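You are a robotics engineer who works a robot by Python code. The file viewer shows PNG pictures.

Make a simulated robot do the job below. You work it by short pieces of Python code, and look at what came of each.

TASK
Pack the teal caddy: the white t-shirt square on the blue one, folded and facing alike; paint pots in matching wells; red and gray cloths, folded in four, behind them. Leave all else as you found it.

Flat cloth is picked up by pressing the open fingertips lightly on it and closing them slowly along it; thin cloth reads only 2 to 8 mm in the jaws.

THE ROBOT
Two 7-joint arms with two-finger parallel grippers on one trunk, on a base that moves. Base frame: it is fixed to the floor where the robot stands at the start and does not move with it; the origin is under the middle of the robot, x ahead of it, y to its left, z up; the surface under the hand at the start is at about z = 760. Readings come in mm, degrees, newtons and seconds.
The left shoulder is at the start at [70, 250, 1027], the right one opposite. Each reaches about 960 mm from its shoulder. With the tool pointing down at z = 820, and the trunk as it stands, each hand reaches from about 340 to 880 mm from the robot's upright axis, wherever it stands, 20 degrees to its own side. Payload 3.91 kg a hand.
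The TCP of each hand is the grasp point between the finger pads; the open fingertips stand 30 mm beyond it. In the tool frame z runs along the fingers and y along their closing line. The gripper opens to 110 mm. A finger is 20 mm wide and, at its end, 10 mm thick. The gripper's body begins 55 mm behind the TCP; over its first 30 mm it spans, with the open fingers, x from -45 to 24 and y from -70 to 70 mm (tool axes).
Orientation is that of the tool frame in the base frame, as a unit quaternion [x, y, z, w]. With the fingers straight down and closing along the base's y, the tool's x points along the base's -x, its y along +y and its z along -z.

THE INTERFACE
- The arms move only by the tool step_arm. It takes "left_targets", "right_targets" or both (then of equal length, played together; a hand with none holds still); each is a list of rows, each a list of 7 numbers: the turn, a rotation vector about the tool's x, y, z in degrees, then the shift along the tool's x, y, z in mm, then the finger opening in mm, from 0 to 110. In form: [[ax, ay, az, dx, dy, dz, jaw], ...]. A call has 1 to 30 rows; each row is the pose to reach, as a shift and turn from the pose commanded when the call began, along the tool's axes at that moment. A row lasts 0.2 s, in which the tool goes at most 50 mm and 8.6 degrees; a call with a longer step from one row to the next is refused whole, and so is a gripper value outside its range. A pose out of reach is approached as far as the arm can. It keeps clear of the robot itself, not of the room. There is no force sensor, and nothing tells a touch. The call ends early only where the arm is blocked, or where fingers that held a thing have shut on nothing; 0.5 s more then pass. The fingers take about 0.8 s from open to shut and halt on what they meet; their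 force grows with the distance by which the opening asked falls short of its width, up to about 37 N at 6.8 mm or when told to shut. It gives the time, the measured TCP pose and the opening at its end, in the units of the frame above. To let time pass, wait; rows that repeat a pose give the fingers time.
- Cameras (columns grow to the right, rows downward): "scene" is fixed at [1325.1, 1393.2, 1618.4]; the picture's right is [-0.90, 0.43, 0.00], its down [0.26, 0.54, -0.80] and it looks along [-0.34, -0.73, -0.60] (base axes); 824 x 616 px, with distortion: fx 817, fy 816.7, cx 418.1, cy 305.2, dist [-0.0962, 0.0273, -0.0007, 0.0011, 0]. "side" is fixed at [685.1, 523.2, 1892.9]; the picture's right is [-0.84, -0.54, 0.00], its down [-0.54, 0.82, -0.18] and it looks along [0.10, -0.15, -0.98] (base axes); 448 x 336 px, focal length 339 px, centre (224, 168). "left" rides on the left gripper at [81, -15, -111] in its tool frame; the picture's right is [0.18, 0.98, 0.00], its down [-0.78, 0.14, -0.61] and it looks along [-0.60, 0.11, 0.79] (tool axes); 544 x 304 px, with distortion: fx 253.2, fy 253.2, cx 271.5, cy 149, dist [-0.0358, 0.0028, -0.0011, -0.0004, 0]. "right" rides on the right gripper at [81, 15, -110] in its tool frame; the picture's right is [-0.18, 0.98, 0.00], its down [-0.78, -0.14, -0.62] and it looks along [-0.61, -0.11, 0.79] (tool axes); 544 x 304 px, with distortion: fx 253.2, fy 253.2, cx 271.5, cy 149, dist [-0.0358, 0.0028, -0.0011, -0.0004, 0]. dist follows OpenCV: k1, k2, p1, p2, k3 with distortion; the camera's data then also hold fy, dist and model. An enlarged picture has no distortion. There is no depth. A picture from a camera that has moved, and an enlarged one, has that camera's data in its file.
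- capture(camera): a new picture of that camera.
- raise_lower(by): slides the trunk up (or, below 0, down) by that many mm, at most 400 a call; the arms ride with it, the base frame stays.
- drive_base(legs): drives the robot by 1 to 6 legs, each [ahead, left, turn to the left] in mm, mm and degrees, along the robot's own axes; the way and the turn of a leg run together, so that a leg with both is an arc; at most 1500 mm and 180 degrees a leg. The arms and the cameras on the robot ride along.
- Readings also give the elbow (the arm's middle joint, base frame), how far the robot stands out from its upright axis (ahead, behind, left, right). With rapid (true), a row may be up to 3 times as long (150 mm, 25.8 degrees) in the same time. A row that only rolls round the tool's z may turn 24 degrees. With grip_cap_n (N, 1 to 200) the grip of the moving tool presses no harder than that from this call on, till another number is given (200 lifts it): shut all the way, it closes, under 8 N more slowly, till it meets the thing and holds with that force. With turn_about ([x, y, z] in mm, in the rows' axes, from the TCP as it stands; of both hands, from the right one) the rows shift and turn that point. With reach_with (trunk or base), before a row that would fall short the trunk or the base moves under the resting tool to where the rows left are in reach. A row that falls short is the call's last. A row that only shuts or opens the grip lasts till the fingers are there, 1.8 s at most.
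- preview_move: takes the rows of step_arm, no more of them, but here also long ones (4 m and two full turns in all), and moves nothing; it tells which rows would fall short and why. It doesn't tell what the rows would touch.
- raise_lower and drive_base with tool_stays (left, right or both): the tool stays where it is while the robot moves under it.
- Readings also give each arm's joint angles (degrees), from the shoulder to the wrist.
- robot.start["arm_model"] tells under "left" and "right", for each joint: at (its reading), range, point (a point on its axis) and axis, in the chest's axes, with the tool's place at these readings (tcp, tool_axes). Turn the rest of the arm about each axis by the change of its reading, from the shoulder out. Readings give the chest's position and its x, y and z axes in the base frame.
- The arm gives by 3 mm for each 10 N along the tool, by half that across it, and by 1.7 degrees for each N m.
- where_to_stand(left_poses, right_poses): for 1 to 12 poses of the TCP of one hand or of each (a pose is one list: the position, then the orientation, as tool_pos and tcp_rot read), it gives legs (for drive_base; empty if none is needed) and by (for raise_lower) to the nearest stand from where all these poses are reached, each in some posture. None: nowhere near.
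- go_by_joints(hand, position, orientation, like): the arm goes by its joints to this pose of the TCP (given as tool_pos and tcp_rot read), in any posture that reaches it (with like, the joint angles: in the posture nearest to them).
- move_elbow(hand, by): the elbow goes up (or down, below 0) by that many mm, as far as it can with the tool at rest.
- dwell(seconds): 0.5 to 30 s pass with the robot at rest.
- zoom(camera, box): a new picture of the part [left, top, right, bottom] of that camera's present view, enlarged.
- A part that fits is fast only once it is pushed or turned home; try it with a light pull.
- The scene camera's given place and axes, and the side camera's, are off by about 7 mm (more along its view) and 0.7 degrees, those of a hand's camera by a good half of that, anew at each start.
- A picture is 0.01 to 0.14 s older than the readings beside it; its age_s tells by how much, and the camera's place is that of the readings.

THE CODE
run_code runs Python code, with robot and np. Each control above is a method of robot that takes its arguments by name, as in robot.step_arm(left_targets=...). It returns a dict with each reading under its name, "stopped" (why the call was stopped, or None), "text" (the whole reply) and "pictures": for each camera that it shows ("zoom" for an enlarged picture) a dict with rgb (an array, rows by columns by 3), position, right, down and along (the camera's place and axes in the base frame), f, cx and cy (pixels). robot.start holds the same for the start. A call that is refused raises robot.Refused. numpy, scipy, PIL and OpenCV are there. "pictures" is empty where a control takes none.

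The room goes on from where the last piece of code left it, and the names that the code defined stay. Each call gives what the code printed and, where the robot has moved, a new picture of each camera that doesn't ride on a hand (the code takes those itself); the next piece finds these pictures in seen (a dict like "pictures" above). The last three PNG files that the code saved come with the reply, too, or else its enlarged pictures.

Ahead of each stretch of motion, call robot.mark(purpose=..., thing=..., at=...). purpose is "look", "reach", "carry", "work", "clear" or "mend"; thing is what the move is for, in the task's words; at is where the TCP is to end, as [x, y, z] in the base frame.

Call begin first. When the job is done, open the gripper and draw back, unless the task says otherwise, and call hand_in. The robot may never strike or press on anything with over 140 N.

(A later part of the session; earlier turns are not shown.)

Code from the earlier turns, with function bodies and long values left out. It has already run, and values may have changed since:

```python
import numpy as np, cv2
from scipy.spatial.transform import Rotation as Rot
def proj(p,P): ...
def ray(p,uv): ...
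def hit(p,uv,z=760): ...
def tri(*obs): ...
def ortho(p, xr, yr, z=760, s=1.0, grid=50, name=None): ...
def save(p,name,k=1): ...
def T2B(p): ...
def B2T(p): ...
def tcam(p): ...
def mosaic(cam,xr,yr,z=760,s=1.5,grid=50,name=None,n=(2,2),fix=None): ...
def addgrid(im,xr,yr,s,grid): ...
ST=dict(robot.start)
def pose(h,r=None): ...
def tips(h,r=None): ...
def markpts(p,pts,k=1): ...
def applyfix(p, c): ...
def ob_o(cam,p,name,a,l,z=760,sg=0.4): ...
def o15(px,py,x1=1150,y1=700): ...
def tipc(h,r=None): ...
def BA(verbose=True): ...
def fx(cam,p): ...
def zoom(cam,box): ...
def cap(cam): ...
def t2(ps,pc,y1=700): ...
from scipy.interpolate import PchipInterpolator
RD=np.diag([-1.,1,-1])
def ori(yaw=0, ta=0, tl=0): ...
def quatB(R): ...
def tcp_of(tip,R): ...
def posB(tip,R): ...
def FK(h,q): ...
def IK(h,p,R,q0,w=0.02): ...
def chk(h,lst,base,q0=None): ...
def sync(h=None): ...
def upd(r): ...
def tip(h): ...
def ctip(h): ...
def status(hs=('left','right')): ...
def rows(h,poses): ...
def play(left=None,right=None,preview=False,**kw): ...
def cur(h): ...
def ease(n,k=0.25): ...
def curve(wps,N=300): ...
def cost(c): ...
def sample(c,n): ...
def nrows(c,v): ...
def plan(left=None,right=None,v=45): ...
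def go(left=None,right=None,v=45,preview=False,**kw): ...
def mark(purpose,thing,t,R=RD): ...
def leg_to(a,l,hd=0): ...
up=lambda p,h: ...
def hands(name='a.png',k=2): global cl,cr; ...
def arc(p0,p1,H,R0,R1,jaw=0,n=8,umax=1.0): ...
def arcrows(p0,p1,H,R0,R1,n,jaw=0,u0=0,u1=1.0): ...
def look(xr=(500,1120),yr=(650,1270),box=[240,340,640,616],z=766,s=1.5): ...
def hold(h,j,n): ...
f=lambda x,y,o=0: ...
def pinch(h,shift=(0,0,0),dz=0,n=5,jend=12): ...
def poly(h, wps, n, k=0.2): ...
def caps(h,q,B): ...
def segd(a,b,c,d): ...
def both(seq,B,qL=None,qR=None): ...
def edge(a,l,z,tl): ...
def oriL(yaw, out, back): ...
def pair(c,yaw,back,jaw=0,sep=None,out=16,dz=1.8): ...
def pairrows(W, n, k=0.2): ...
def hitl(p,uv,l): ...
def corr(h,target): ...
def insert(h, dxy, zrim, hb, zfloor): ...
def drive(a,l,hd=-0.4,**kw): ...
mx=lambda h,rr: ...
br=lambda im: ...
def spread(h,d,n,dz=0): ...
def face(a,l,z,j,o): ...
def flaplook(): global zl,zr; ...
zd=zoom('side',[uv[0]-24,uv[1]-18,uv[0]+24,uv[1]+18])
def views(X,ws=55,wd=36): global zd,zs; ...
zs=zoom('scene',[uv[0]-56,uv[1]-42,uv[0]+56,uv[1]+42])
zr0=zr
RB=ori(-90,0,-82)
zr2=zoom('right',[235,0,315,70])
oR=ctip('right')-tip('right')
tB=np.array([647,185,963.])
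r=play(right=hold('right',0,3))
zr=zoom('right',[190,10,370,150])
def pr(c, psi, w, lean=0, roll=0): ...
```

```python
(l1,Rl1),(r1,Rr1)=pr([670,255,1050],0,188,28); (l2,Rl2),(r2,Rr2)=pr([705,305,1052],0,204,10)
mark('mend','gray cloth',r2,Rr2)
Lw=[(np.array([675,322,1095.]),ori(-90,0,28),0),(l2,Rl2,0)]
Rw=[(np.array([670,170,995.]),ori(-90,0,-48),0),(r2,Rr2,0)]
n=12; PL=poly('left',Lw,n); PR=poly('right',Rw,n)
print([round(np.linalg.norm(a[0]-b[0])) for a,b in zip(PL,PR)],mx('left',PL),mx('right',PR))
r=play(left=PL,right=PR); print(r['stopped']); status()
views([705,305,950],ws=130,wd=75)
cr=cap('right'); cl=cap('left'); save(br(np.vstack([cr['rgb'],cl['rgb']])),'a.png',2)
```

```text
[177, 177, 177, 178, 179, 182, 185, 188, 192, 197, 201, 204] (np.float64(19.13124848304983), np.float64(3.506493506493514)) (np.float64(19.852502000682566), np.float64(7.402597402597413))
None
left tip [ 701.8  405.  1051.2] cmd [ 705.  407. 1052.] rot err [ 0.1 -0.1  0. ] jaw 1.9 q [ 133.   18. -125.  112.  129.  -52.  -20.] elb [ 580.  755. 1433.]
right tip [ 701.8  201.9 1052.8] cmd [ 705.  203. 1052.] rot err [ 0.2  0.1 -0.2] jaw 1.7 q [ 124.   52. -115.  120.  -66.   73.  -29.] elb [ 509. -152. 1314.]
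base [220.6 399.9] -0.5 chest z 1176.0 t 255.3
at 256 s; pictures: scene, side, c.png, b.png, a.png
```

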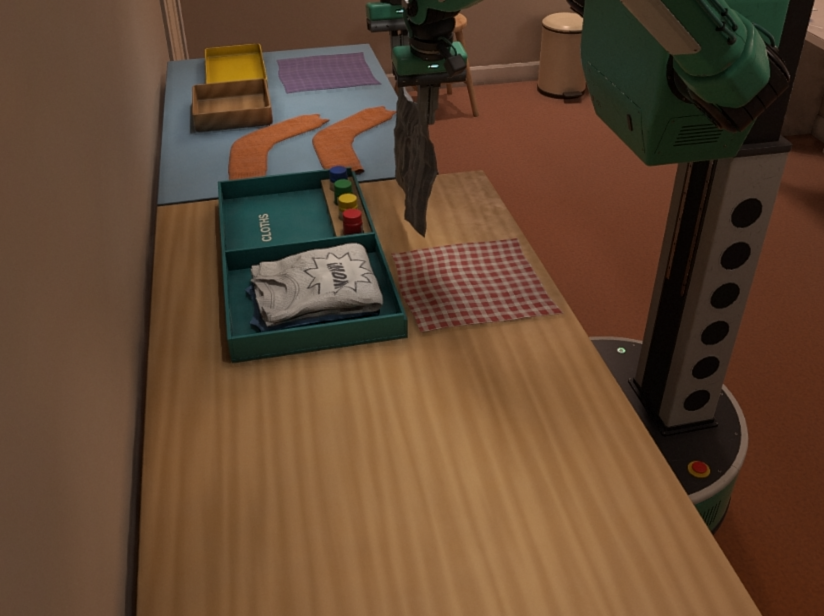

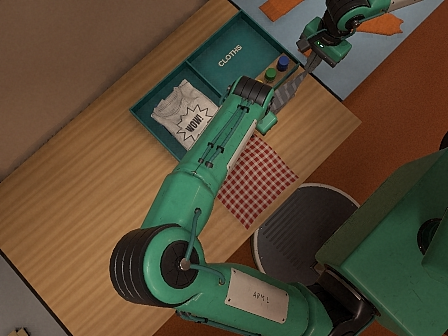

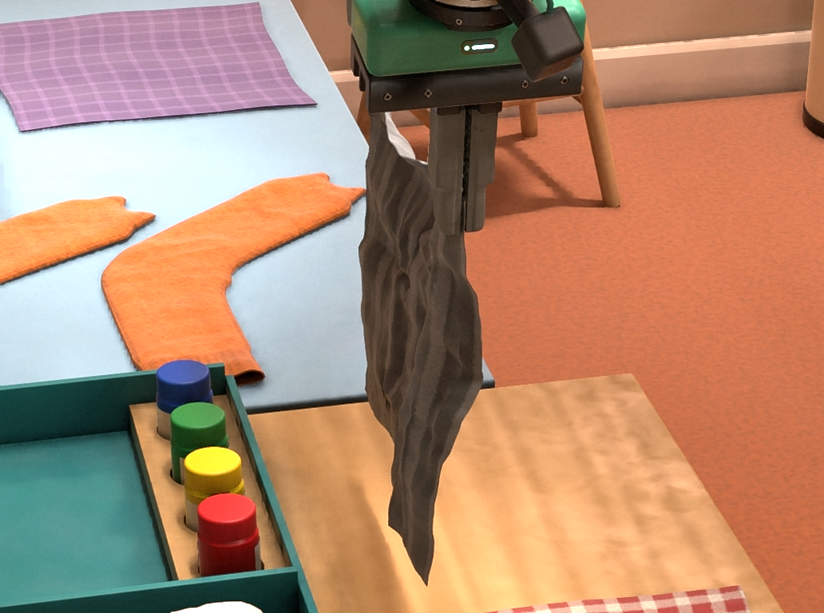

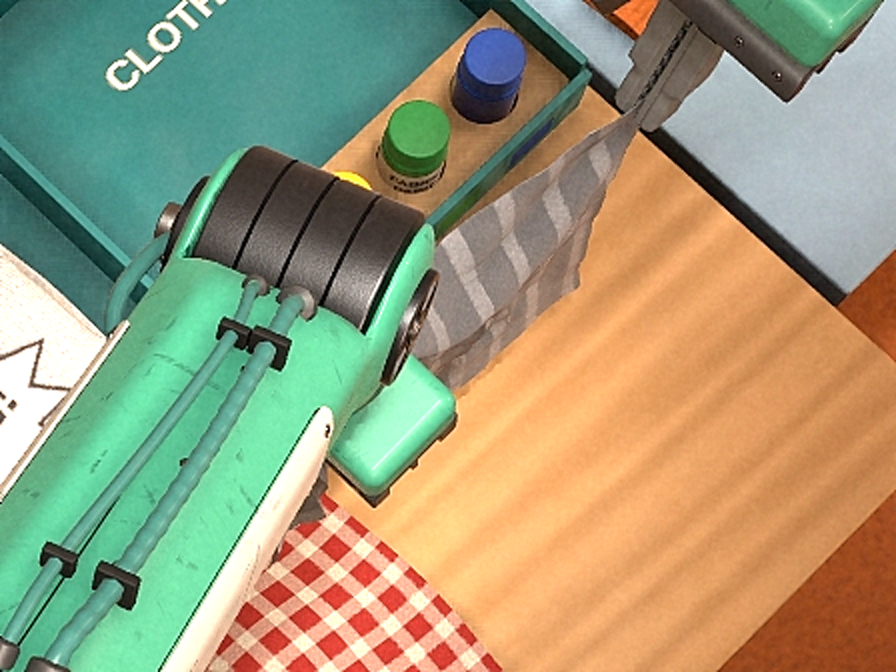

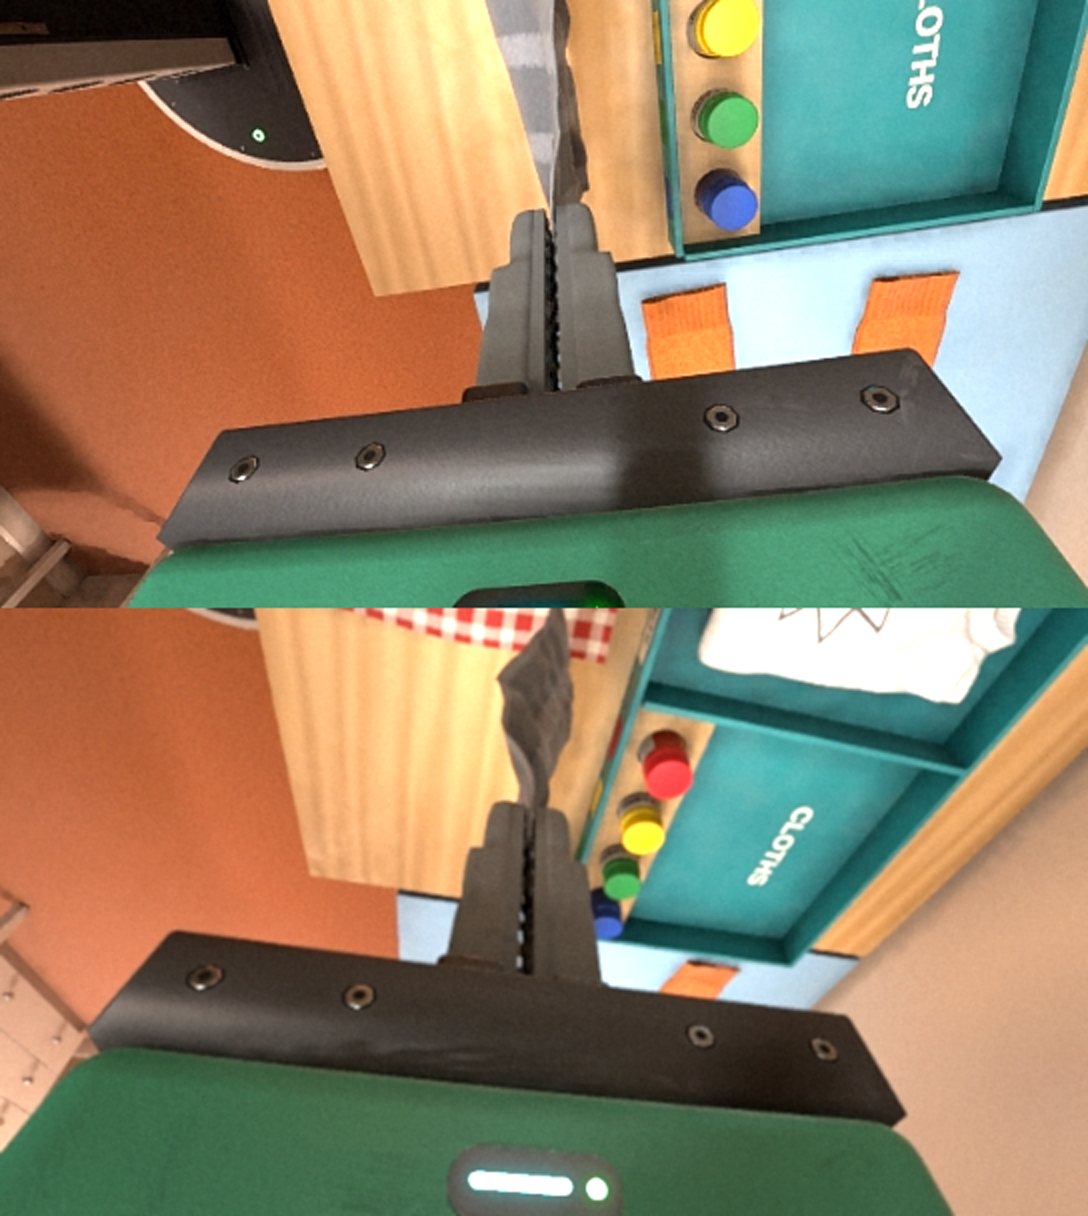

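```python
zr=zoom('right',[215,50,335,150]); zl=zoom('left',[205,50,325,150]); save(br(np.vstack([zr['rgb'],zl['rgb']])),'a.png',2)
print('bottom left corner',tri((zs,(427,585)),(cl,np.array((555,0))/2)))
print('bottom right corner',tri((zs,(368,400)),(zd,np.array((579,287))/2)))
zs0=zs
views([702,202,1045],ws=25,wd=16)
```

```text
bottom left corner (array([714.6, 400.7, 819.4]), [array([8. , 1.3]), array([3.2, 2.1])])
bottom right corner (array([701.7, 180.8, 825.2]), [array([10.8,  3.2]), array([-2.6, -6.1])])
at 258 s; pictures: a.png, c.png, b.png
```

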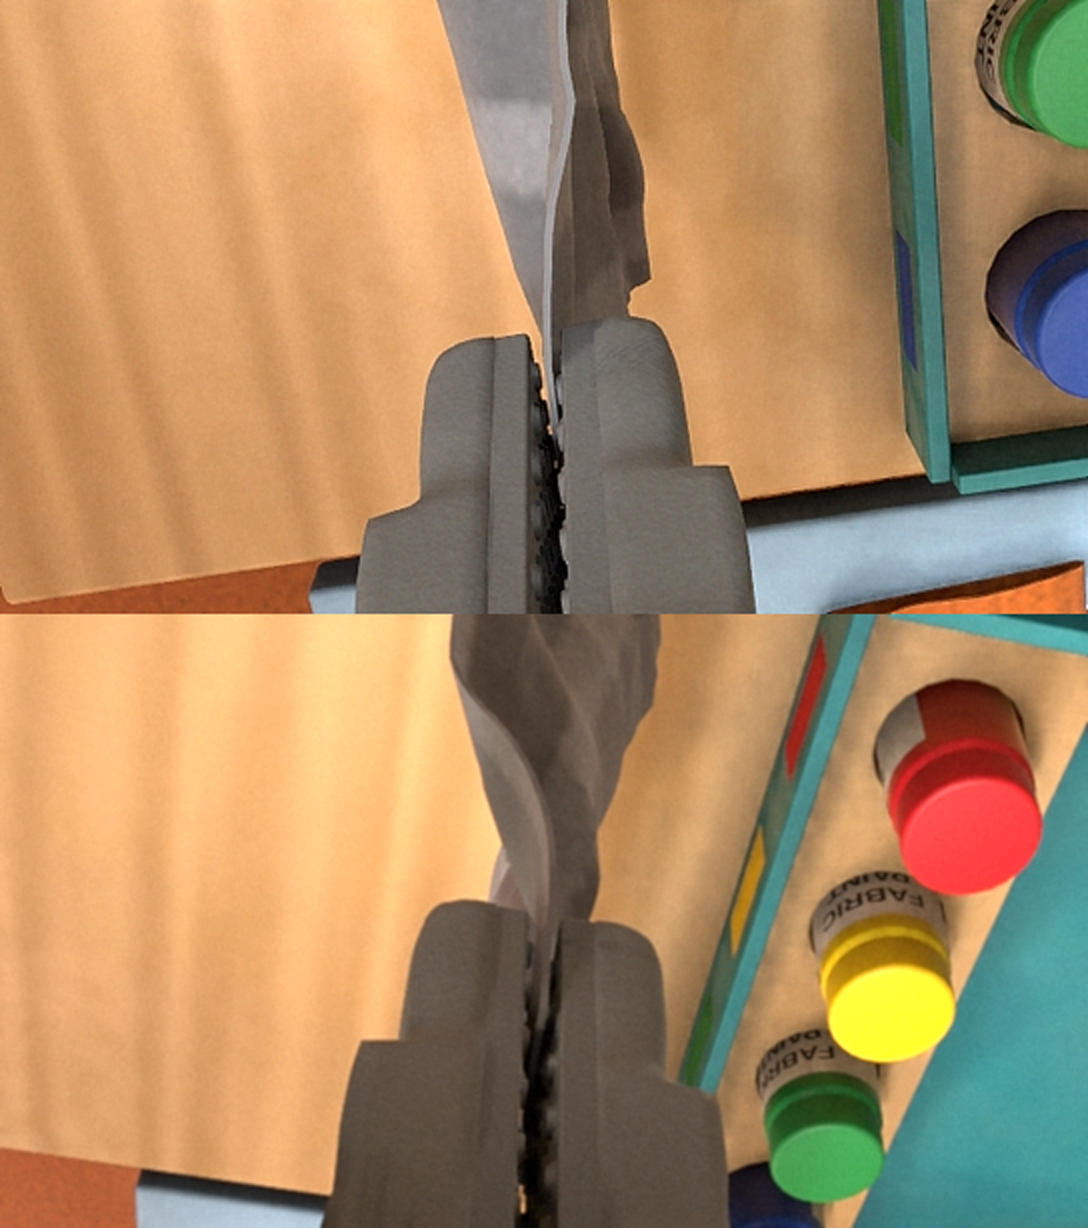

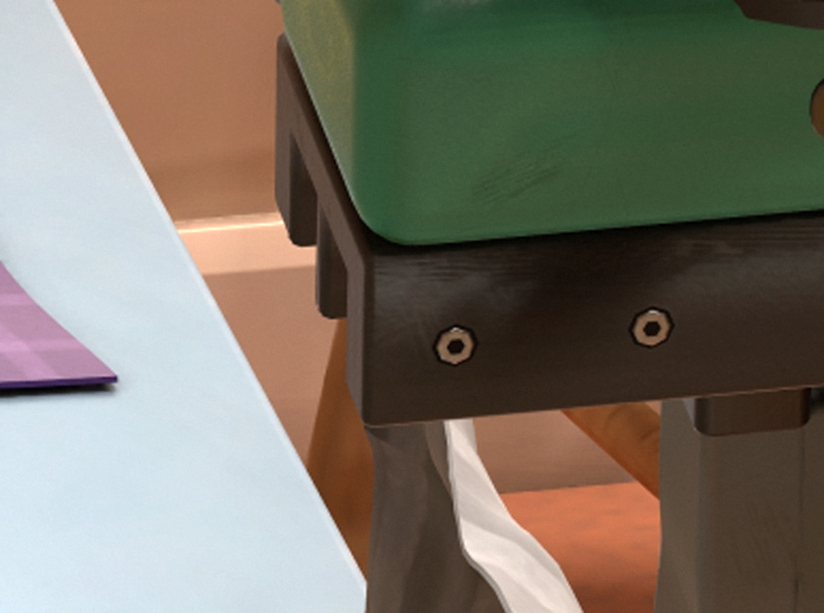

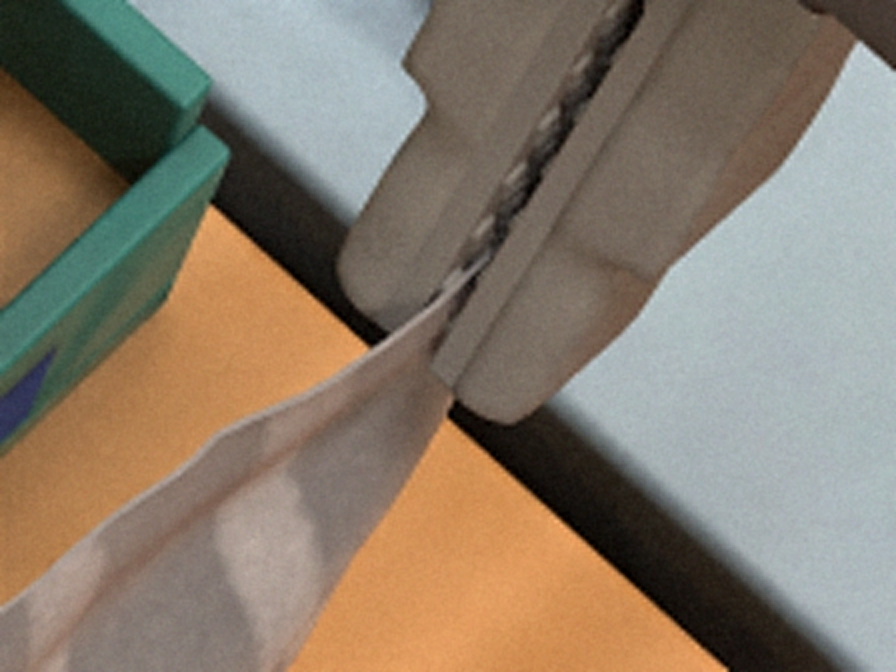

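```python
mark('carry','gray cloth',np.array([697,125,1005.]),ori(0))
r=drive(45,200,-0.5); print(r['stopped']); status()
c0=(ctip('left')+ctip('right'))/2; print(c0)
def pairpath(keys,n,k=0.2):
    # keys: list of (ca,cl,cz,psi,w,lean,roll), equal time steps
    K=np.array(keys,float); s=np.linspace(0,1,len(K)); u=np.clip(ease(n,k),0,1); V=PchipInterpolator(s,K)(u)
    PL=[];PR=[]
    for v in V:
        (a,Ra),(b,Rb)=pr(v[:3],v[3],v[4],v[5],v[6]); PL.append((a,Ra,0)); PR.append((b,Rb,0))
    return PL,PR
PL,PR=pairpath([[*c0,0,204,10,0],[570,112,1030,45,211,8,0],[590,118,1004,90,214,6,0]],15)
print(mx('left',PL),mx('right',PR))
B0=np.array([45,200,1176,-0.5])
both([((PL[i][0],PL[i][1]),(PR[i][0],PR[i][1])) for i in (0,4,7,10,14)],B0)
r=play(left=PL,right=PR,preview=True)
```

```text
None
left tip [ 526.3  204.5 1051.4] cmd [ 529.6  206.5 1052.2] rot err [0. 0. 0.] jaw 1.9 q [ 133.   18. -125.  112.  129.  -52.  -20.] elb [ 404.  555. 1433.]
right tip [ 525.5    1.1 1052.2] cmd [ 528.7    2.2 1051.4] rot err [0. 0. 0.] jaw 1.7 q [ 124.   52. -115.  120.  -66.   73.  -29.] elb [ 332. -352. 1314.]
base [ 42.2 201.7] -0.4 chest z 1176.0 t 260.6
[ 529.1294227   104.34548669 1051.80441922]
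(np.float64(12.810881885594275), np.float64(6.983622890395387)) (np.float64(20.532764742653296), np.float64(6.983622890395387))
[ 528.  207. 1051.] [ 124.   23. -115.  111.  119.  -61.  -12.] 0.0 [ 117.   51. -109.  117.  -68.   77.  -31.] 0.0 clear 99 (4, 5)
[ 509.  202. 1039.] [ 122.   22. -112.  116.  111.  -62.   23.] 0.0 [ 110.   42. -105.  101.  -68.   82.  -62.] 0.0 clear 98 (4, 5)
[ 493.  183. 1028.] [ 120.   18. -110.  117.  106.  -65.   51.] 0.0 [ 107.   34. -104.   90.  -68.   85.  -86.] 0.0 clear 97 (4, 5)
[ 483.  153. 1016.] [ 118.   12. -108.  114.  104.  -68.   76.] 0.0 [ 105.   26. -104.   81.  -69.   87. -108.] 0.0 clear 89 (4, 5)
[ 483.  118. 1004.] [ 115.    6. -106.  109.  104.  -71.   98.] 0.0 [ 103.   19. -104.   75.  -71.   87. -127.] 0.0 clear 90 (4, 5)
every row is in reach
at 261 s; pictures: scene, side
```

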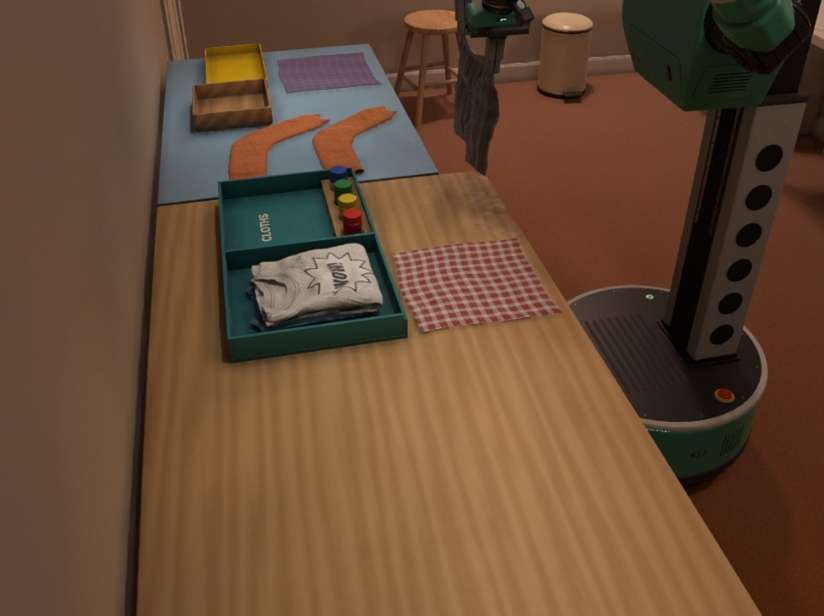

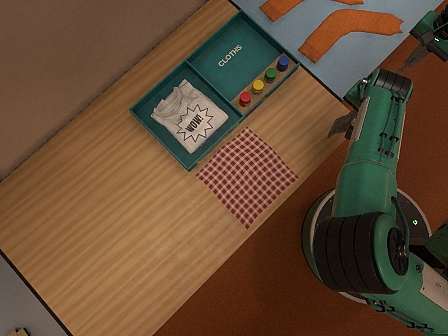

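```python
for lean in (20,30):
  for ta in (-45,-60):
    print('lean',lean,'ta',ta)
    both([pr([500,197,850],0,150,lean,-20),pr([470,197,770],0,90,lean,ta*0.7),pr([486,197,765],0,84,lean,ta),pr([520,197,850],0,84,lean,ta/2),pr([600,197,1050],0,84,lean,0)],np.array([42,202,1176,-0.4]),qL=[90,30,-110,115,80,-65,0],qR=[85,30,-105,115,-100,70,-10])
print('caddy')
both([pr([800,146,1080],0,84,20,0),pr([890,146,1000],0,84,20,0),pr([1010,146,870],0,84,20,0),pr([900,146,780],0,84,20,-10),pr([1020,146,1000],0,84,20,0),pr([1010,146,780],0,84,20,0)],np.array([240,170,1176,-0.4]),qL=[90,30,-110,115,80,-65,0],qR=[85,30,-105,115,-100,70,-10])
```

```text
lean 20 ta -45
[500. 272. 850.] [  81.   43. -105.  130.   49.  -59.    5.] 0.0 [  76.   44. -100.  130. -130.   62.    1.] 0.0 clear 94 (4, 5)
[470. 242. 770.] [  62.   38. -106.  129.   16.  -67.   13.] 0.0 [  57.   39. -100.  129. -163.   67.    8.] 0.1 clear 46 (4, 5)
[486. 239. 765.] [  54.   37. -104.  128.   -4.  -70.   13.] 0.0 [  99.    1. -147.  127. -164.   70.   65.] 49.5 clear 5 (2, 5)
[520. 239. 850.] [ 69.  39. -91. 127.  46. -68.  -1.] 0.0 [  98.   31. -124.  127. -134.   48.   20.] 0.0 clear 34 (4, 5)
[ 600.  239. 1050.] [ 87.  32. -74. 102.  97. -85. -19.] 0.0 [101.  33. -93. 102. -72.  73. -23.] 0.0 clear 30 (4, 5)
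lean 20 ta -60
[500. 272. 850.] [  81.   43. -105.  130.   49.  -59.    5.] 0.0 [  76.   44. -100.  130. -130.   62.    1.] 0.0 clear 94 (4, 5)
[470. 242. 770.] [  57.   38. -107.  130.   -0.  -71.   15.] 0.0 [ 100.    2. -147.  130. -164.   69.   66.] 44.1 clear 23 (2, 5)
[486. 239. 765.] [  47.   37. -106.  125.  -27.  -73.   14.] 0.0 [  94.   -7. -147.  126. -164.   90.   66.] 76.5 clear -2 (2, 5)
[520. 239. 850.] [ 65.  39. -91. 129.  34. -70.   1.] 0.0 [  93.   33. -121.  129. -147.   55.   24.] 0.0 clear 41 (4, 5)
[ 600.  239. 1050.] [ 85.  32. -72. 102.  96. -87. -19.] 0.0 [ 97.  33. -87. 102. -75.  77. -22.] 0.0 clear 38 (4, 5)
lean 30 ta -45
[500. 272. 850.] [  77.   49. -103.  130.   49.  -47.   -2.] 0.0 [  72.   50.  -97.  130. -129.   49.   -7.] 0.0 clear 122 (6, 6)
[470. 242. 770.] [  56.   44. -100.  129.   14.  -52.    7.] 0.0 [  37.   45.  -79.  129. -161.   56.  -12.] 0.1 clear 65 (6, 6)
[486. 239. 765.] [ 48.  44. -98. 127.  -6. -53.   8.] 0.0 [ -14.    8.  -22.  127. -164.   60.  -80.] 0.2 clear 66 (6, 6)
[520. 239. 850.] [ 66.  44. -91. 127.  47. -54.  -6.] 0.0 [  18.   21.  -33.  126. -142.   90.  -46.] 0.0 clear 63 (6, 6)
[ 600.  239. 1050.] [ 83.  36. -71. 104.  99. -78. -23.] 0.0 [ 65.  27. -46. 104. -94.  97. -23.] 0.0 clear 64 (6, 6)
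lean 30 ta -60
[500. 272. 850.] [  77.   49. -103.  130.   49.  -47.   -2.] 0.0 [  72.   50.  -97.  130. -129.   49.   -7.] 0.0 clear 122 (6, 6)
[470. 242. 770.] [  50.   45. -100.  129.   -3.  -55.    9.] 0.0 [ -14.   12.  -24.  129. -164.   64.  -74.] 0.3 clear 83 (6, 6)
[486. 239. 765.] [ 41.  43. -98. 125. -30. -55.  11.] 0.0 [ -25.   -4.  -14.  125. -157.   44. -110.] 0.0 clear 61 (6, 6)
[520. 239. 850.] [ 64.  45. -92. 129.  34. -55.  -2.] 0.0 [  10.   15.  -28.  129. -151.   88.  -56.] 0.0 clear 67 (6, 6)
[ 600.  239. 1050.] [ 81.  36. -69. 104.  98. -79. -22.] 0.0 [ 64.  26. -45. 104. -95.  99. -23.] 0.0 clear 67 (6, 6)
caddy
[ 800.  188. 1080.] [101.  31. -88. 100. 108. -77. -20.] 0.0 [100.  35. -86. 101. -72.  79. -24.] 0.0 clear 41 (4, 5)
[ 890.  188. 1000.] [ 93.  25. -91.  83. 104. -74. -33.] 0.0 [ 93.  29. -90.  85. -76.  75. -36.] 0.0 clear 36 (4, 5)
[1010.  188.  870.] [ 82.  10. -90.  45. 103. -72. -57.] 0.0 [ 82.  14. -91.  48. -77.  72. -60.] 0.0 clear 40 (4, 5)
[900. 188. 780.] [ 73.  25. -94.  82.  79. -55. -33.] 0.0 [ 74.  29. -94.  83. -99.  55. -37.] 0.0 clear 50 (4, 5)
[1020.  188. 1000.] [ 89.   9. -82.  44. 100. -84. -55.] 0.0 [ 90.  13. -84.  46. -77.  84. -58.] 0.0 clear 43 (4, 5)
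[1010.  188.  780.] [ 73.   6. -85.  37.  96. -69. -63.] 0.0 [ 74.  10. -87.  39. -81.  69. -66.] 0.0 clear 43 (4, 5)
at 261 s; pictures: none, as the robot has not moved
```

```python
for ba,cz in ((42,1000),(42,900),(-60,1176),(-60,1000),(-60,900)):
    print('base',ba,'chest',cz)
    q=both([pr([500,197,850],0,150,20,-20),pr([470,197,770],0,90,20,-40),pr([486,197,765],0,84,20,-52),pr([520,197,850],0,84,20,-25),pr([600,197,1000],0,84,20,0)],np.array([ba,202,cz,-0.4]),qL=[90,30,-110,115,80,-65,0],qR=[95,30,-105,115,-100,70,-10])
```

```text
base 42 chest 1000
[500. 272. 850.] [103.  45. -96. 134.  79. -66.   0.] 0.0 [ 102.   45.  -94.  134. -101.   67.   -1.] 0.0 clear 100 (4, 5)
[470. 242. 770.] [  84.   36. -101.  144.   32.  -80.   18.] 4.4 [  87.   37. -104.  144. -148.   77.   19.] 4.7 clear 39 (4, 5)
[486. 239. 765.] [  77.   35. -104.  144.   12.  -85.   16.] 2.5 [ 103.   26. -126.  144. -164.   78.   39.] 6.5 clear 36 (4, 5)
[520. 239. 850.] [ 89.  39. -82. 132.  69. -77.   1.] 0.0 [ 108.   38. -103.  132. -107.   61.    5.] 0.0 clear 35 (4, 5)
[ 600.  239. 1000.] [102.  30. -75.  95. 110. -90. -20.] 0.0 [110.  31. -87.  95. -63.  83. -24.] 0.0 clear 32 (4, 5)
base 42 chest 900
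[500. 272. 850.] [113.  45. -89. 130.  95. -71.  -5.] 0.0 [112.  45. -87. 129. -85.  72.  -6.] 0.0 clear 106 (4, 5)
[470. 242. 770.] [ 99.  36. -92. 144.  55. -79.  16.] 11.6 [ 108.   36. -100.  144. -125.   72.   19.] 11.6 clear 32 (4, 5)
[486. 239. 765.] [ 90.  34. -92. 144.  36. -86.  13.] 23.2 [ 115.   30. -115.  144. -143.   71.   31.] 23.5 clear 19 (2, 5)
[520. 239. 850.] [ 99.  38. -75. 128.  84. -82.  -2.] 0.0 [116.  39. -93. 128. -90.  67.  -2.] 0.0 clear 41 (4, 5)
[ 600.  239. 1000.] [113.  27. -77.  85. 119. -95. -22.] 0.0 [120.  28. -87.  85. -55.  90. -27.] 0.0 clear 43 (4, 5)
base -60 chest 1176
[500. 272. 850.] [  84.   40. -105.  114.   61.  -52.   -9.] 0.0 [  83.   40. -103.  114. -118.   53.  -11.] 0.0 clear 101 (4, 5)
[470. 242. 770.] [  62.   37. -101.  118.   14.  -58.    7.] 0.0 [  46.   38.  -81.  118. -164.   61.  -11.] 3.7 clear 45 (4, 5)
[486. 239. 765.] [ 55.  36. -99. 115.  -5. -59.   9.] 0.0 [ -10.  -23.   -0.  115. -164.   58. -119.] 31.6 clear 59 (4, 5)
[520. 239. 850.] [ 70.  36. -88. 112.  51. -62. -13.] 0.0 [  28.   13.  -33.  111. -151.   94.  -51.] 0.0 clear 35 (4, 5)
[ 600.  239. 1000.] [ 83.  25. -75.  82.  94. -84. -34.] 0.0 [  69.   19.  -52.   81. -103.  100.  -36.] 0.0 clear 36 (4, 5)
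base -60 chest 1000
[500. 272. 850.] [101.  42. -96. 117.  83. -63. -14.] 0.0 [100.  42. -95. 117. -97.  64. -16.] 0.0 clear 101 (4, 5)
[470. 242. 770.] [ 84.  39. -98. 130.  38. -67.   6.] 0.0 [  84.   40.  -97.  130. -142.   67.    4.] 0.0 clear 47 (4, 5)
[486. 239. 765.] [ 79.  39. -98. 130.  19. -69.   7.] 0.0 [  78.   39.  -98.  130. -161.   69.    6.] 0.0 clear 39 (4, 5)
[520. 239. 850.] [ 88.  37. -82. 115.  72. -72. -14.] 0.0 [  88.   37.  -82.  115. -108.   72.  -15.] 0.0 clear 43 (4, 5)
[ 600.  239. 1000.] [102.  23. -79.  74. 109. -92. -34.] 0.0 [103.  22. -79.  73. -71.  92. -35.] 0.0 clear 41 (2, 5)
base -60 chest 900
[500. 272. 850.] [109.  41. -90. 113.  95. -70. -18.] 0.0 [108.  41. -89. 113. -85.  71. -19.] 0.0 clear 100 (4, 5)
[470. 242. 770.] [ 97.  40. -93. 131.  55. -69.   3.] 0.0 [  97.   40.  -93.  131. -125.   69.    2.] 0.0 clear 47 (4, 5)
[486. 239. 765.] [ 93.  39. -95. 133.  36. -71.   6.] 0.0 [  94.   39.  -96.  133. -144.   70.    6.] 0.0 clear 38 (4, 5)
[520. 239. 850.] [ 99.  36. -80. 112.  84. -76. -16.] 0.0 [100.  36. -80. 111. -96.  76. -17.] 0.0 clear 48 (4, 5)
[ 600.  239. 1000.] [113.  18. -83.  62. 117. -97. -38.] 0.0 [114.  18. -85.  62. -61.  97. -39.] 0.0 clear 31 (4, 5)
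at 261 s; pictures: none, as the robot has not moved
```

```python
for ba,cz in ((-30,980),(-25,950)):
    print('base',ba,'chest',cz)
    both([pr([590,118,1004],90,214,6),pr([590,260,860],90,214,6),pr([590,150,770],90,214,6,20),pr([560,170,830],45,200,12),pr([500,197,820],0,150,20,-20),pr([470,197,750],0,90,20,-50),pr([486,197,765],0,84,20,-50),pr([520,197,850],0,84,20,-25),pr([560,197,1060],0,84,20,0)],np.array([ba,202,cz,-0.4]),qL=[120,20,-100,105,110,-75,90],qR=[110,20,-100,75,-70,87,-120])
    print('caddy')
    both([pr([830,146,1070],0,84,20,0),pr([890,146,1000],0,84,20,0),pr([1010,146,870],0,84,20,0),pr([900,146,780],0,84,20,-10)],np.array([240,170,cz,-0.4]),qL=[110,20,-100,90,110,-75,-20],qR=[110,20,-100,90,-70,87,-20])
print(ST['chest position'])
```

```text
base -30 chest 980
[ 483.  118. 1004.] [125.   7. -97.  86. 119. -89.  78.] 0.0 [ 115.    3. -110.   35.  -57.  106. -149.] 0.1 clear 16 (3, 1)
[483. 260. 860.] [ 116.   27. -105.  110.  105.  -79.   80.] 0.0 [ 102.  -12. -107.   27.  -64.   97. -142.] 0.1 clear 51 (2, 1)
[483. 150. 770.] [ 100.   23. -102.  109.   91.  -59.   88.] 0.0 [  98.   -5. -115.   40.  -76.   98. -139.] 0.0 clear 63 (2, 1)
[489. 241. 830.] [ 107.   30. -100.  113.   96.  -74.   37.] 0.0 [ 105.   23. -107.   73.  -61.   84.  -89.] 0.0 clear 107 (4, 5)
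[500. 272. 820.] [ 103.   43. -100.  123.   81.  -61.   -9.] 0.0 [100.  43. -96. 122. -99.  63. -11.] 0.0 clear 101 (4, 5)
[470. 242. 750.] [  82.   38. -102.  137.   20.  -74.   13.] 0.0 [  81.   39. -100.  137. -160.   74.   11.] 0.1 clear 42 (4, 5)
[486. 239. 765.] [ 83.  38. -99. 135.  24. -73.  10.] 0.0 [  83.   39.  -99.  135. -156.   72.    9.] 0.0 clear 36 (4, 5)
[520. 239. 850.] [ 91.  38. -83. 120.  74. -73.  -9.] 0.0 [  92.   38.  -83.  120. -106.   73.  -11.] 0.0 clear 45 (4, 5)
[ 560.  239. 1060.] [111.  26. -79.  81. 117. -95. -26.] 0.0 [112.  26. -80.  81. -62.  94. -28.] 0.0 clear 47 (4, 5)
caddy
[ 830.  188. 1070.] [119.  24. -89.  79. 125. -89. -29.] 0.0 [121.  28. -92.  81. -53.  90. -33.] 0.0 clear 41 (4, 5)
[ 890.  188. 1000.] [112.  21. -92.  73. 120. -86. -36.] 0.0 [115.  25. -97.  75. -56.  85. -40.] 0.0 clear 33 (4, 5)
[1010.  188.  870.] [ 99.  10. -94.  46. 114. -83. -54.] 0.0 [ 101.   13. -100.   48.  -60.   82.  -58.] 0.0 clear 30 (4, 5)
[900. 188. 780.] [ 94.  27. -96.  89.  95. -64. -30.] 0.0 [  98.   31. -101.   91.  -80.   61.  -34.] 0.0 clear 40 (4, 5)
base -25 chest 950
[ 483.  118. 1004.] [128.   7. -96.  84. 122. -91.  77.] 0.0 [ 117.    1. -112.   32.  -55.  108. -150.] 0.1 clear 0 (3, 1)
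[483. 260. 860.] [ 119.   28. -104.  110.  108.  -81.   79.] 0.0 [ 105.  -12. -108.   27.  -61.   99. -142.] 0.1 clear 56 (2, 1)
[483. 150. 770.] [ 103.   23. -101.  110.   95.  -60.   88.] 0.0 [ 101.   -5. -117.   42.  -72.   99. -138.] 0.0 clear 60 (3, 1)
[489. 241. 830.] [110.  31. -98. 113.  99. -76.  37.] 0.0 [ 109.   23. -109.   73.  -58.   85.  -89.] 0.0 clear 112 (4, 5)
[500. 272. 820.] [105.  43. -97. 123.  85. -63. -10.] 0.0 [107.  43. -99. 122. -94.  62. -11.] 0.0 clear 100 (4, 5)
[470. 242. 750.] [  86.   38. -100.  139.   25.  -76.   13.] 0.0 [  87.   39. -102.  139. -155.   74.   13.] 0.1 clear 41 (4, 5)
[486. 239. 765.] [ 87.  38. -98. 137.  29. -75.  10.] 0.0 [  89.   39. -100.  137. -151.   73.   11.] 0.0 clear 39 (4, 5)
[520. 239. 850.] [ 95.  38. -81. 120.  78. -75.  -9.] 0.0 [  96.   38.  -83.  120. -101.   73.  -10.] 0.0 clear 40 (4, 5)
[ 560.  239. 1060.] [115.  25. -79.  79. 119. -96. -27.] 0.0 [116.  25. -82.  78. -59.  95. -28.] 0.0 clear 42 (4, 5)
caddy
[ 830.  188. 1070.] [121.  22. -89.  75. 126. -92. -30.] 0.0 [123.  26. -93.  77. -51.  92. -34.] 0.0 clear 33 (4, 5)
[ 890.  188. 1000.] [115.  20. -92.  70. 122. -88. -36.] 0.0 [118.  24. -98.  71. -53.  87. -41.] 0.0 clear 42 (4, 5)
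[1010.  188.  870.] [101.   9. -94.  44. 116. -85. -55.] 0.0 [ 104.   12. -101.   46.  -58.   84.  -58.] 0.0 clear 32 (4, 5)
[900. 188. 780.] [ 97.  27. -96.  89.  98. -65. -30.] 0.0 [ 101.   31. -102.   90.  -77.   62.  -35.] 0.0 clear 41 (4, 5)
[89.1, 186.7, 1176.0]
at 261 s; pictures: none, as the robot has not moved
```

```python
def zoff(PL,PR,dl=2.0,dr=-2.5):
    return [(t+[0,0,dl],R,j) for t,R,j in PL],[(t+[0,0,dr],R,j) for t,R,j in PR]
mark('work','gray cloth',np.array([697,152,768.]),ori(0))
PL,PR=pairpath([[*c0,0,204,10,0],[570,104,1032,45,211,8,0],[589,108,1010,90,214,6,0]],15)
PL2,PR2=zoff(*pairpath([[589,108,1009,90,214,6,0],[589,140,980,90,214,6,0],[589,180,940,90,214,6,-3],[589,222,898,90,214,6,-6],[589,262,856,90,214,6,-6]],10))
r=play(left=PL+PL2,right=PR+PR2); print(r['stopped']); status()
def ov(xr=(440,760),yr=(40,380),z=764,s=2.6):
    save(br(mosaic('side',xr,yr,z=z,s=s,grid=20,n=(2,2))),'b.png')
ov(); uv=proj(cap('scene'),np.array([[590,200,800.]]))[0]; zs=zoom('scene',[uv[0]-90,uv[1]-68,uv[0]+90,uv[1]+68]); save(br(zs['rgb']),'c.png'); hands()
```

```text
None
left tip [479.4 258.9 857.1] cmd [482. 262. 858.] rot err [-0.  -0.2  0.1] jaw 1.7 q [ 118.    7. -135.  122.   90.  -49.  104.] elb [ 474.  485. 1350.]
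right tip [693.  260.4 854.2] cmd [696.  262.  853.5] rot err [-0.1  0.1 -0.1] jaw 1.7 q [  90.    4. -108.   64.  -74.   72. -124.] elb [ 511.  -58. 1173.]
base [ 42.2 201.8] -0.4 chest z 1176.3 t 267.2
at 267 s; pictures: scene, side, b.png, c.png, a.png
```

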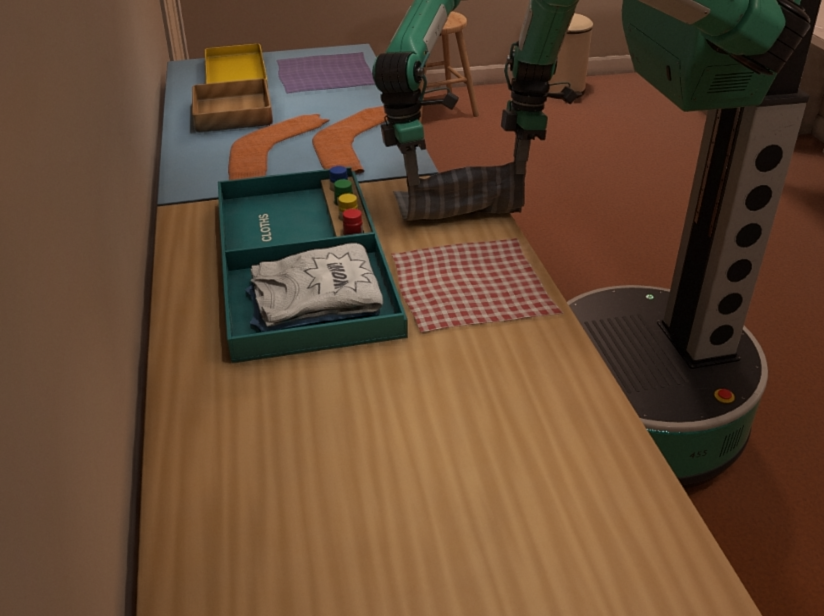

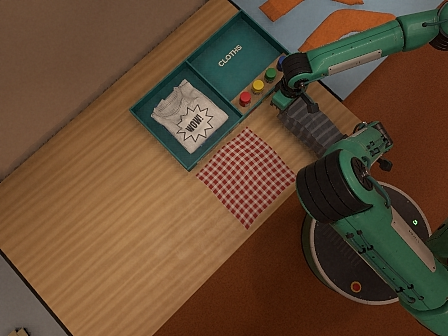

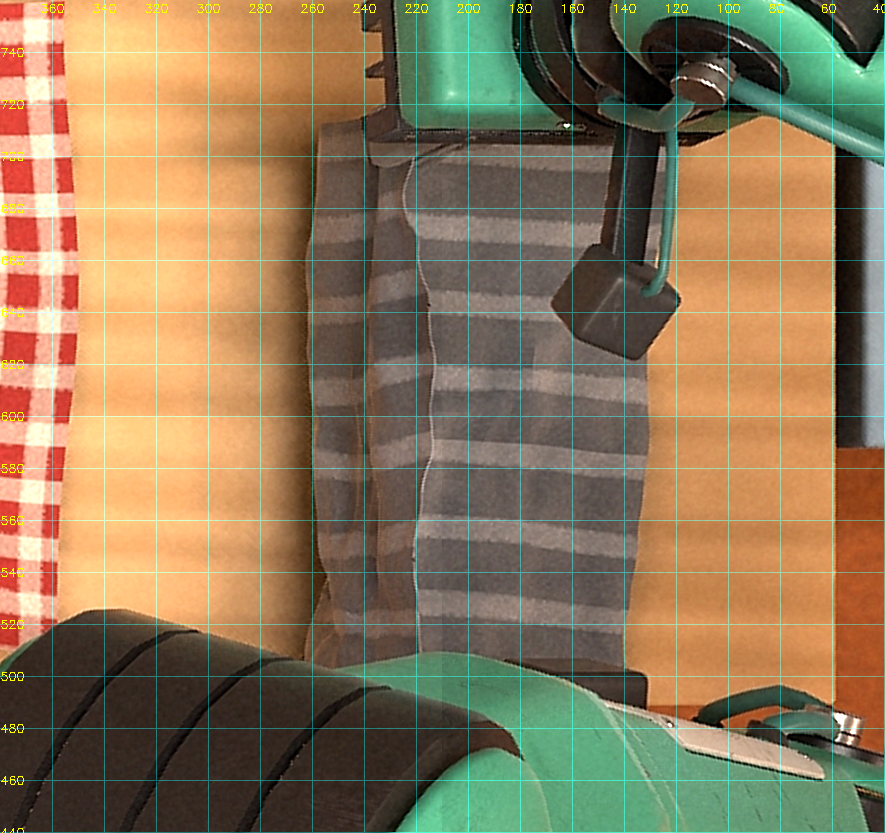

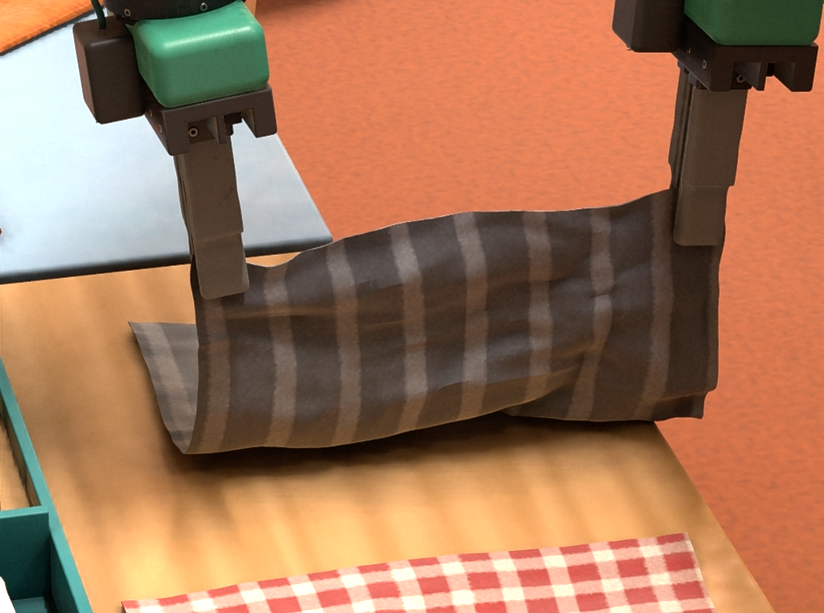

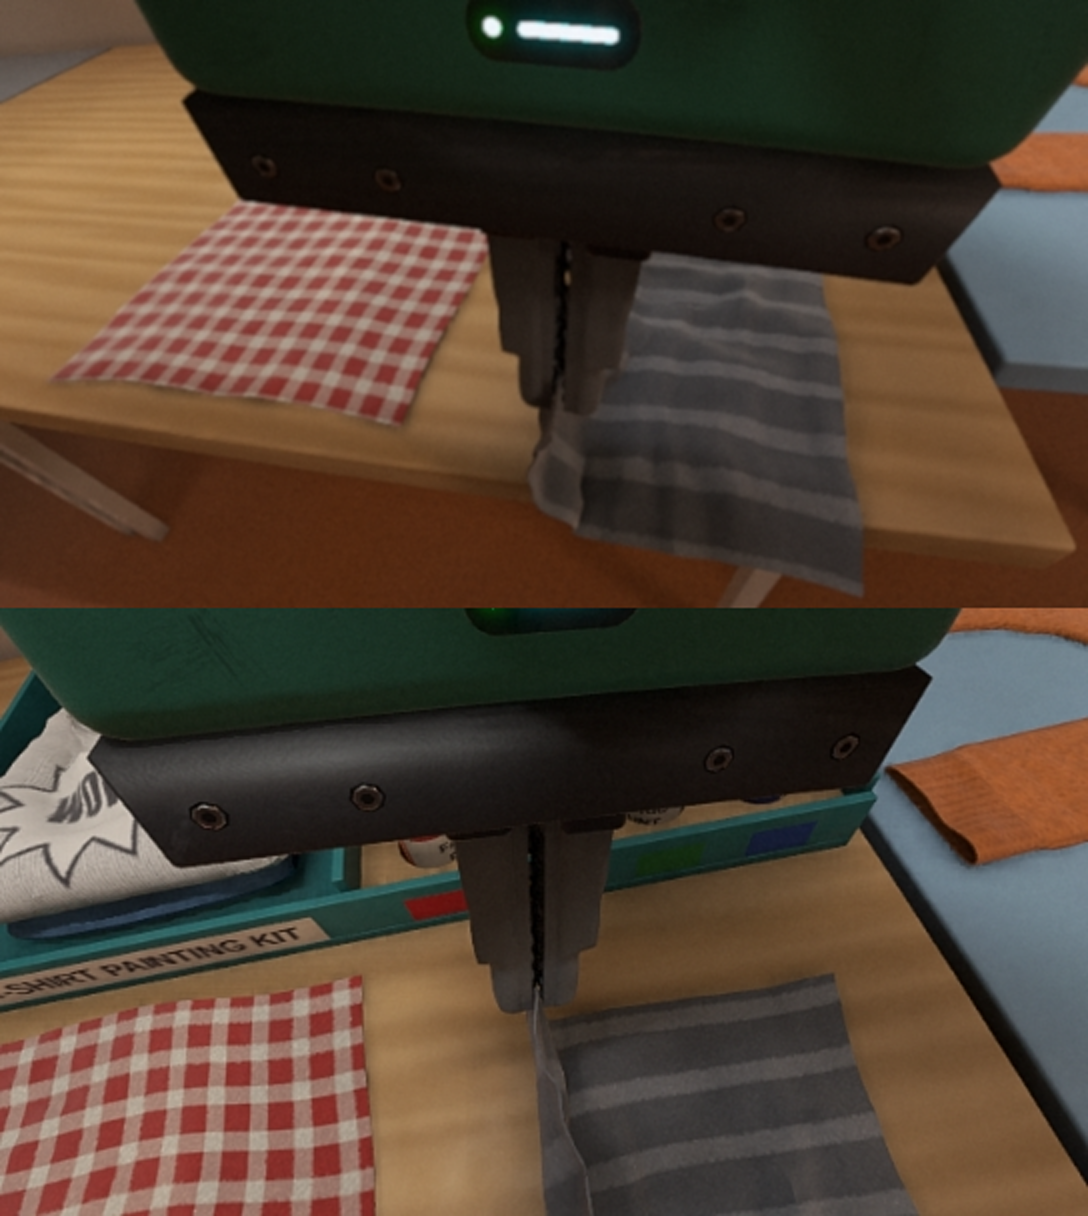

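```python
A=ortho(cl,(440,740),(100,300),z=764,s=2.6,grid=20); Bm=ortho(cr,(440,740),(100,300),z=761,s=2.6,grid=20)
save(br(np.hstack([A,Bm])),'b.png')
print('far corner',hit(cr,(544-834/2,304-(975-608)/2),761).round(1),'near corner',hit(cl,(544-862/2,304-597/2),760).round(1))
print('far corner scene',tri((zs,(130,322)),(cr,(544-834/2,304-(975-608)/2))))
```

```text
far corner [708.6 114.9 761. ] near corner [458.6 140.6 760. ]
far corner scene (array([706.8, 117.9, 765.8]), [array([-0.4, -0.3]), array([ 0.1, -0.2])])
at 267 s; pictures: b.png
```

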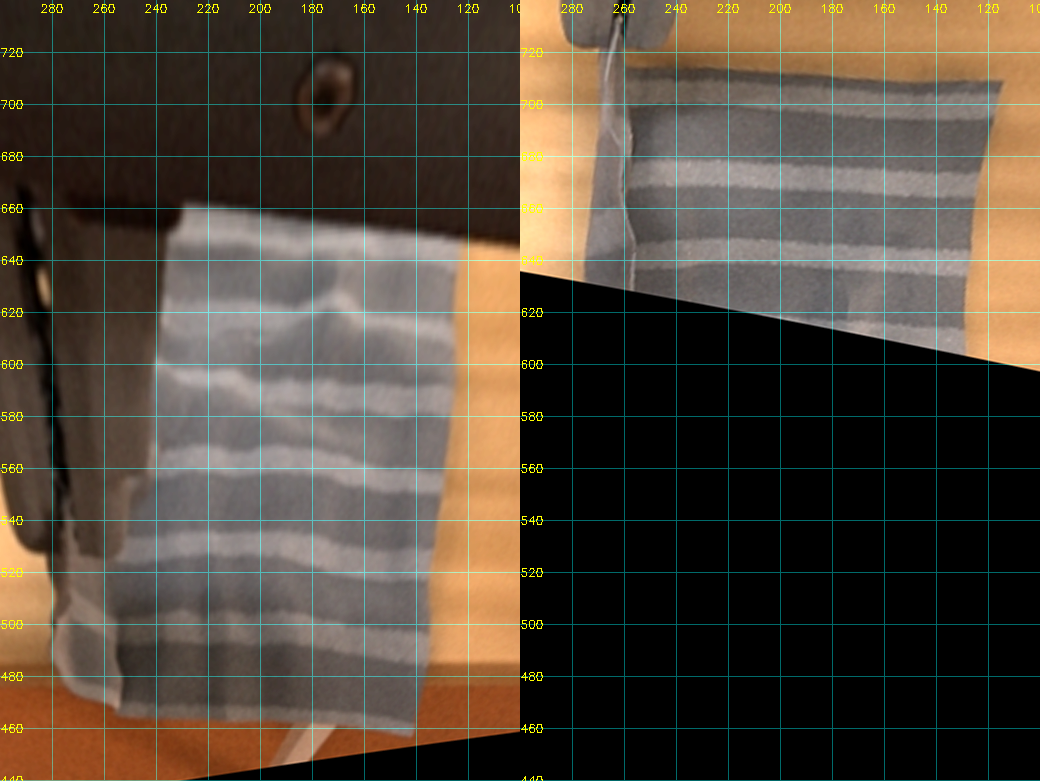

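```python
o=np.array([2.6,2.2,0])
K=[[589,262,856,90,214,6,-6],[587+1,226,850,88,215,6,-12],[587,186,822,85,216,6,-18],[583.5+2.6,150.5+2.2,770,82.4,217,6,-20]]
PL,PR=zoff(*pairpath(K,10)); print(mx('left',PL),mx('right',PR))
r=play(left=PL,right=PR); print(r['stopped']); status()
def sv(X=(590,200,790),w=90):
    global zs
    uv=proj(cap('scene'),np.array([X],float))[0]; zs=zoom('scene',[uv[0]-w,uv[1]-w*.75,uv[0]+w,uv[1]+w*.75]); save(br(zs['rgb']),'c.png')
ov(); sv(); hands()
```

```text
(np.float64(20.261519902668084), np.float64(2.632424779534192)) (np.float64(22.33259649337866), np.float64(2.632424779534192))
None
left tip [475.6 164.  771.2] cmd [478.6 167.  772. ] rot err [-0.1 -0.1  0.1] jaw 1.7 q [  96.   -7. -126.  102.   86.  -74.  100.] elb [ 508.  383. 1201.]
right tip [690.2 136.7 768.9] cmd [693.6 138.4 767.5] rot err [0.1 0.3 0. ] jaw 1.7 q [  82.   25. -106.   77.  -75.   56. -129.] elb [ 475. -203. 1111.]
base [ 42.2 201.8] -0.4 chest z 1168.8 t 270.4
at 270 s; pictures: scene, side, b.png, c.png, a.png
```

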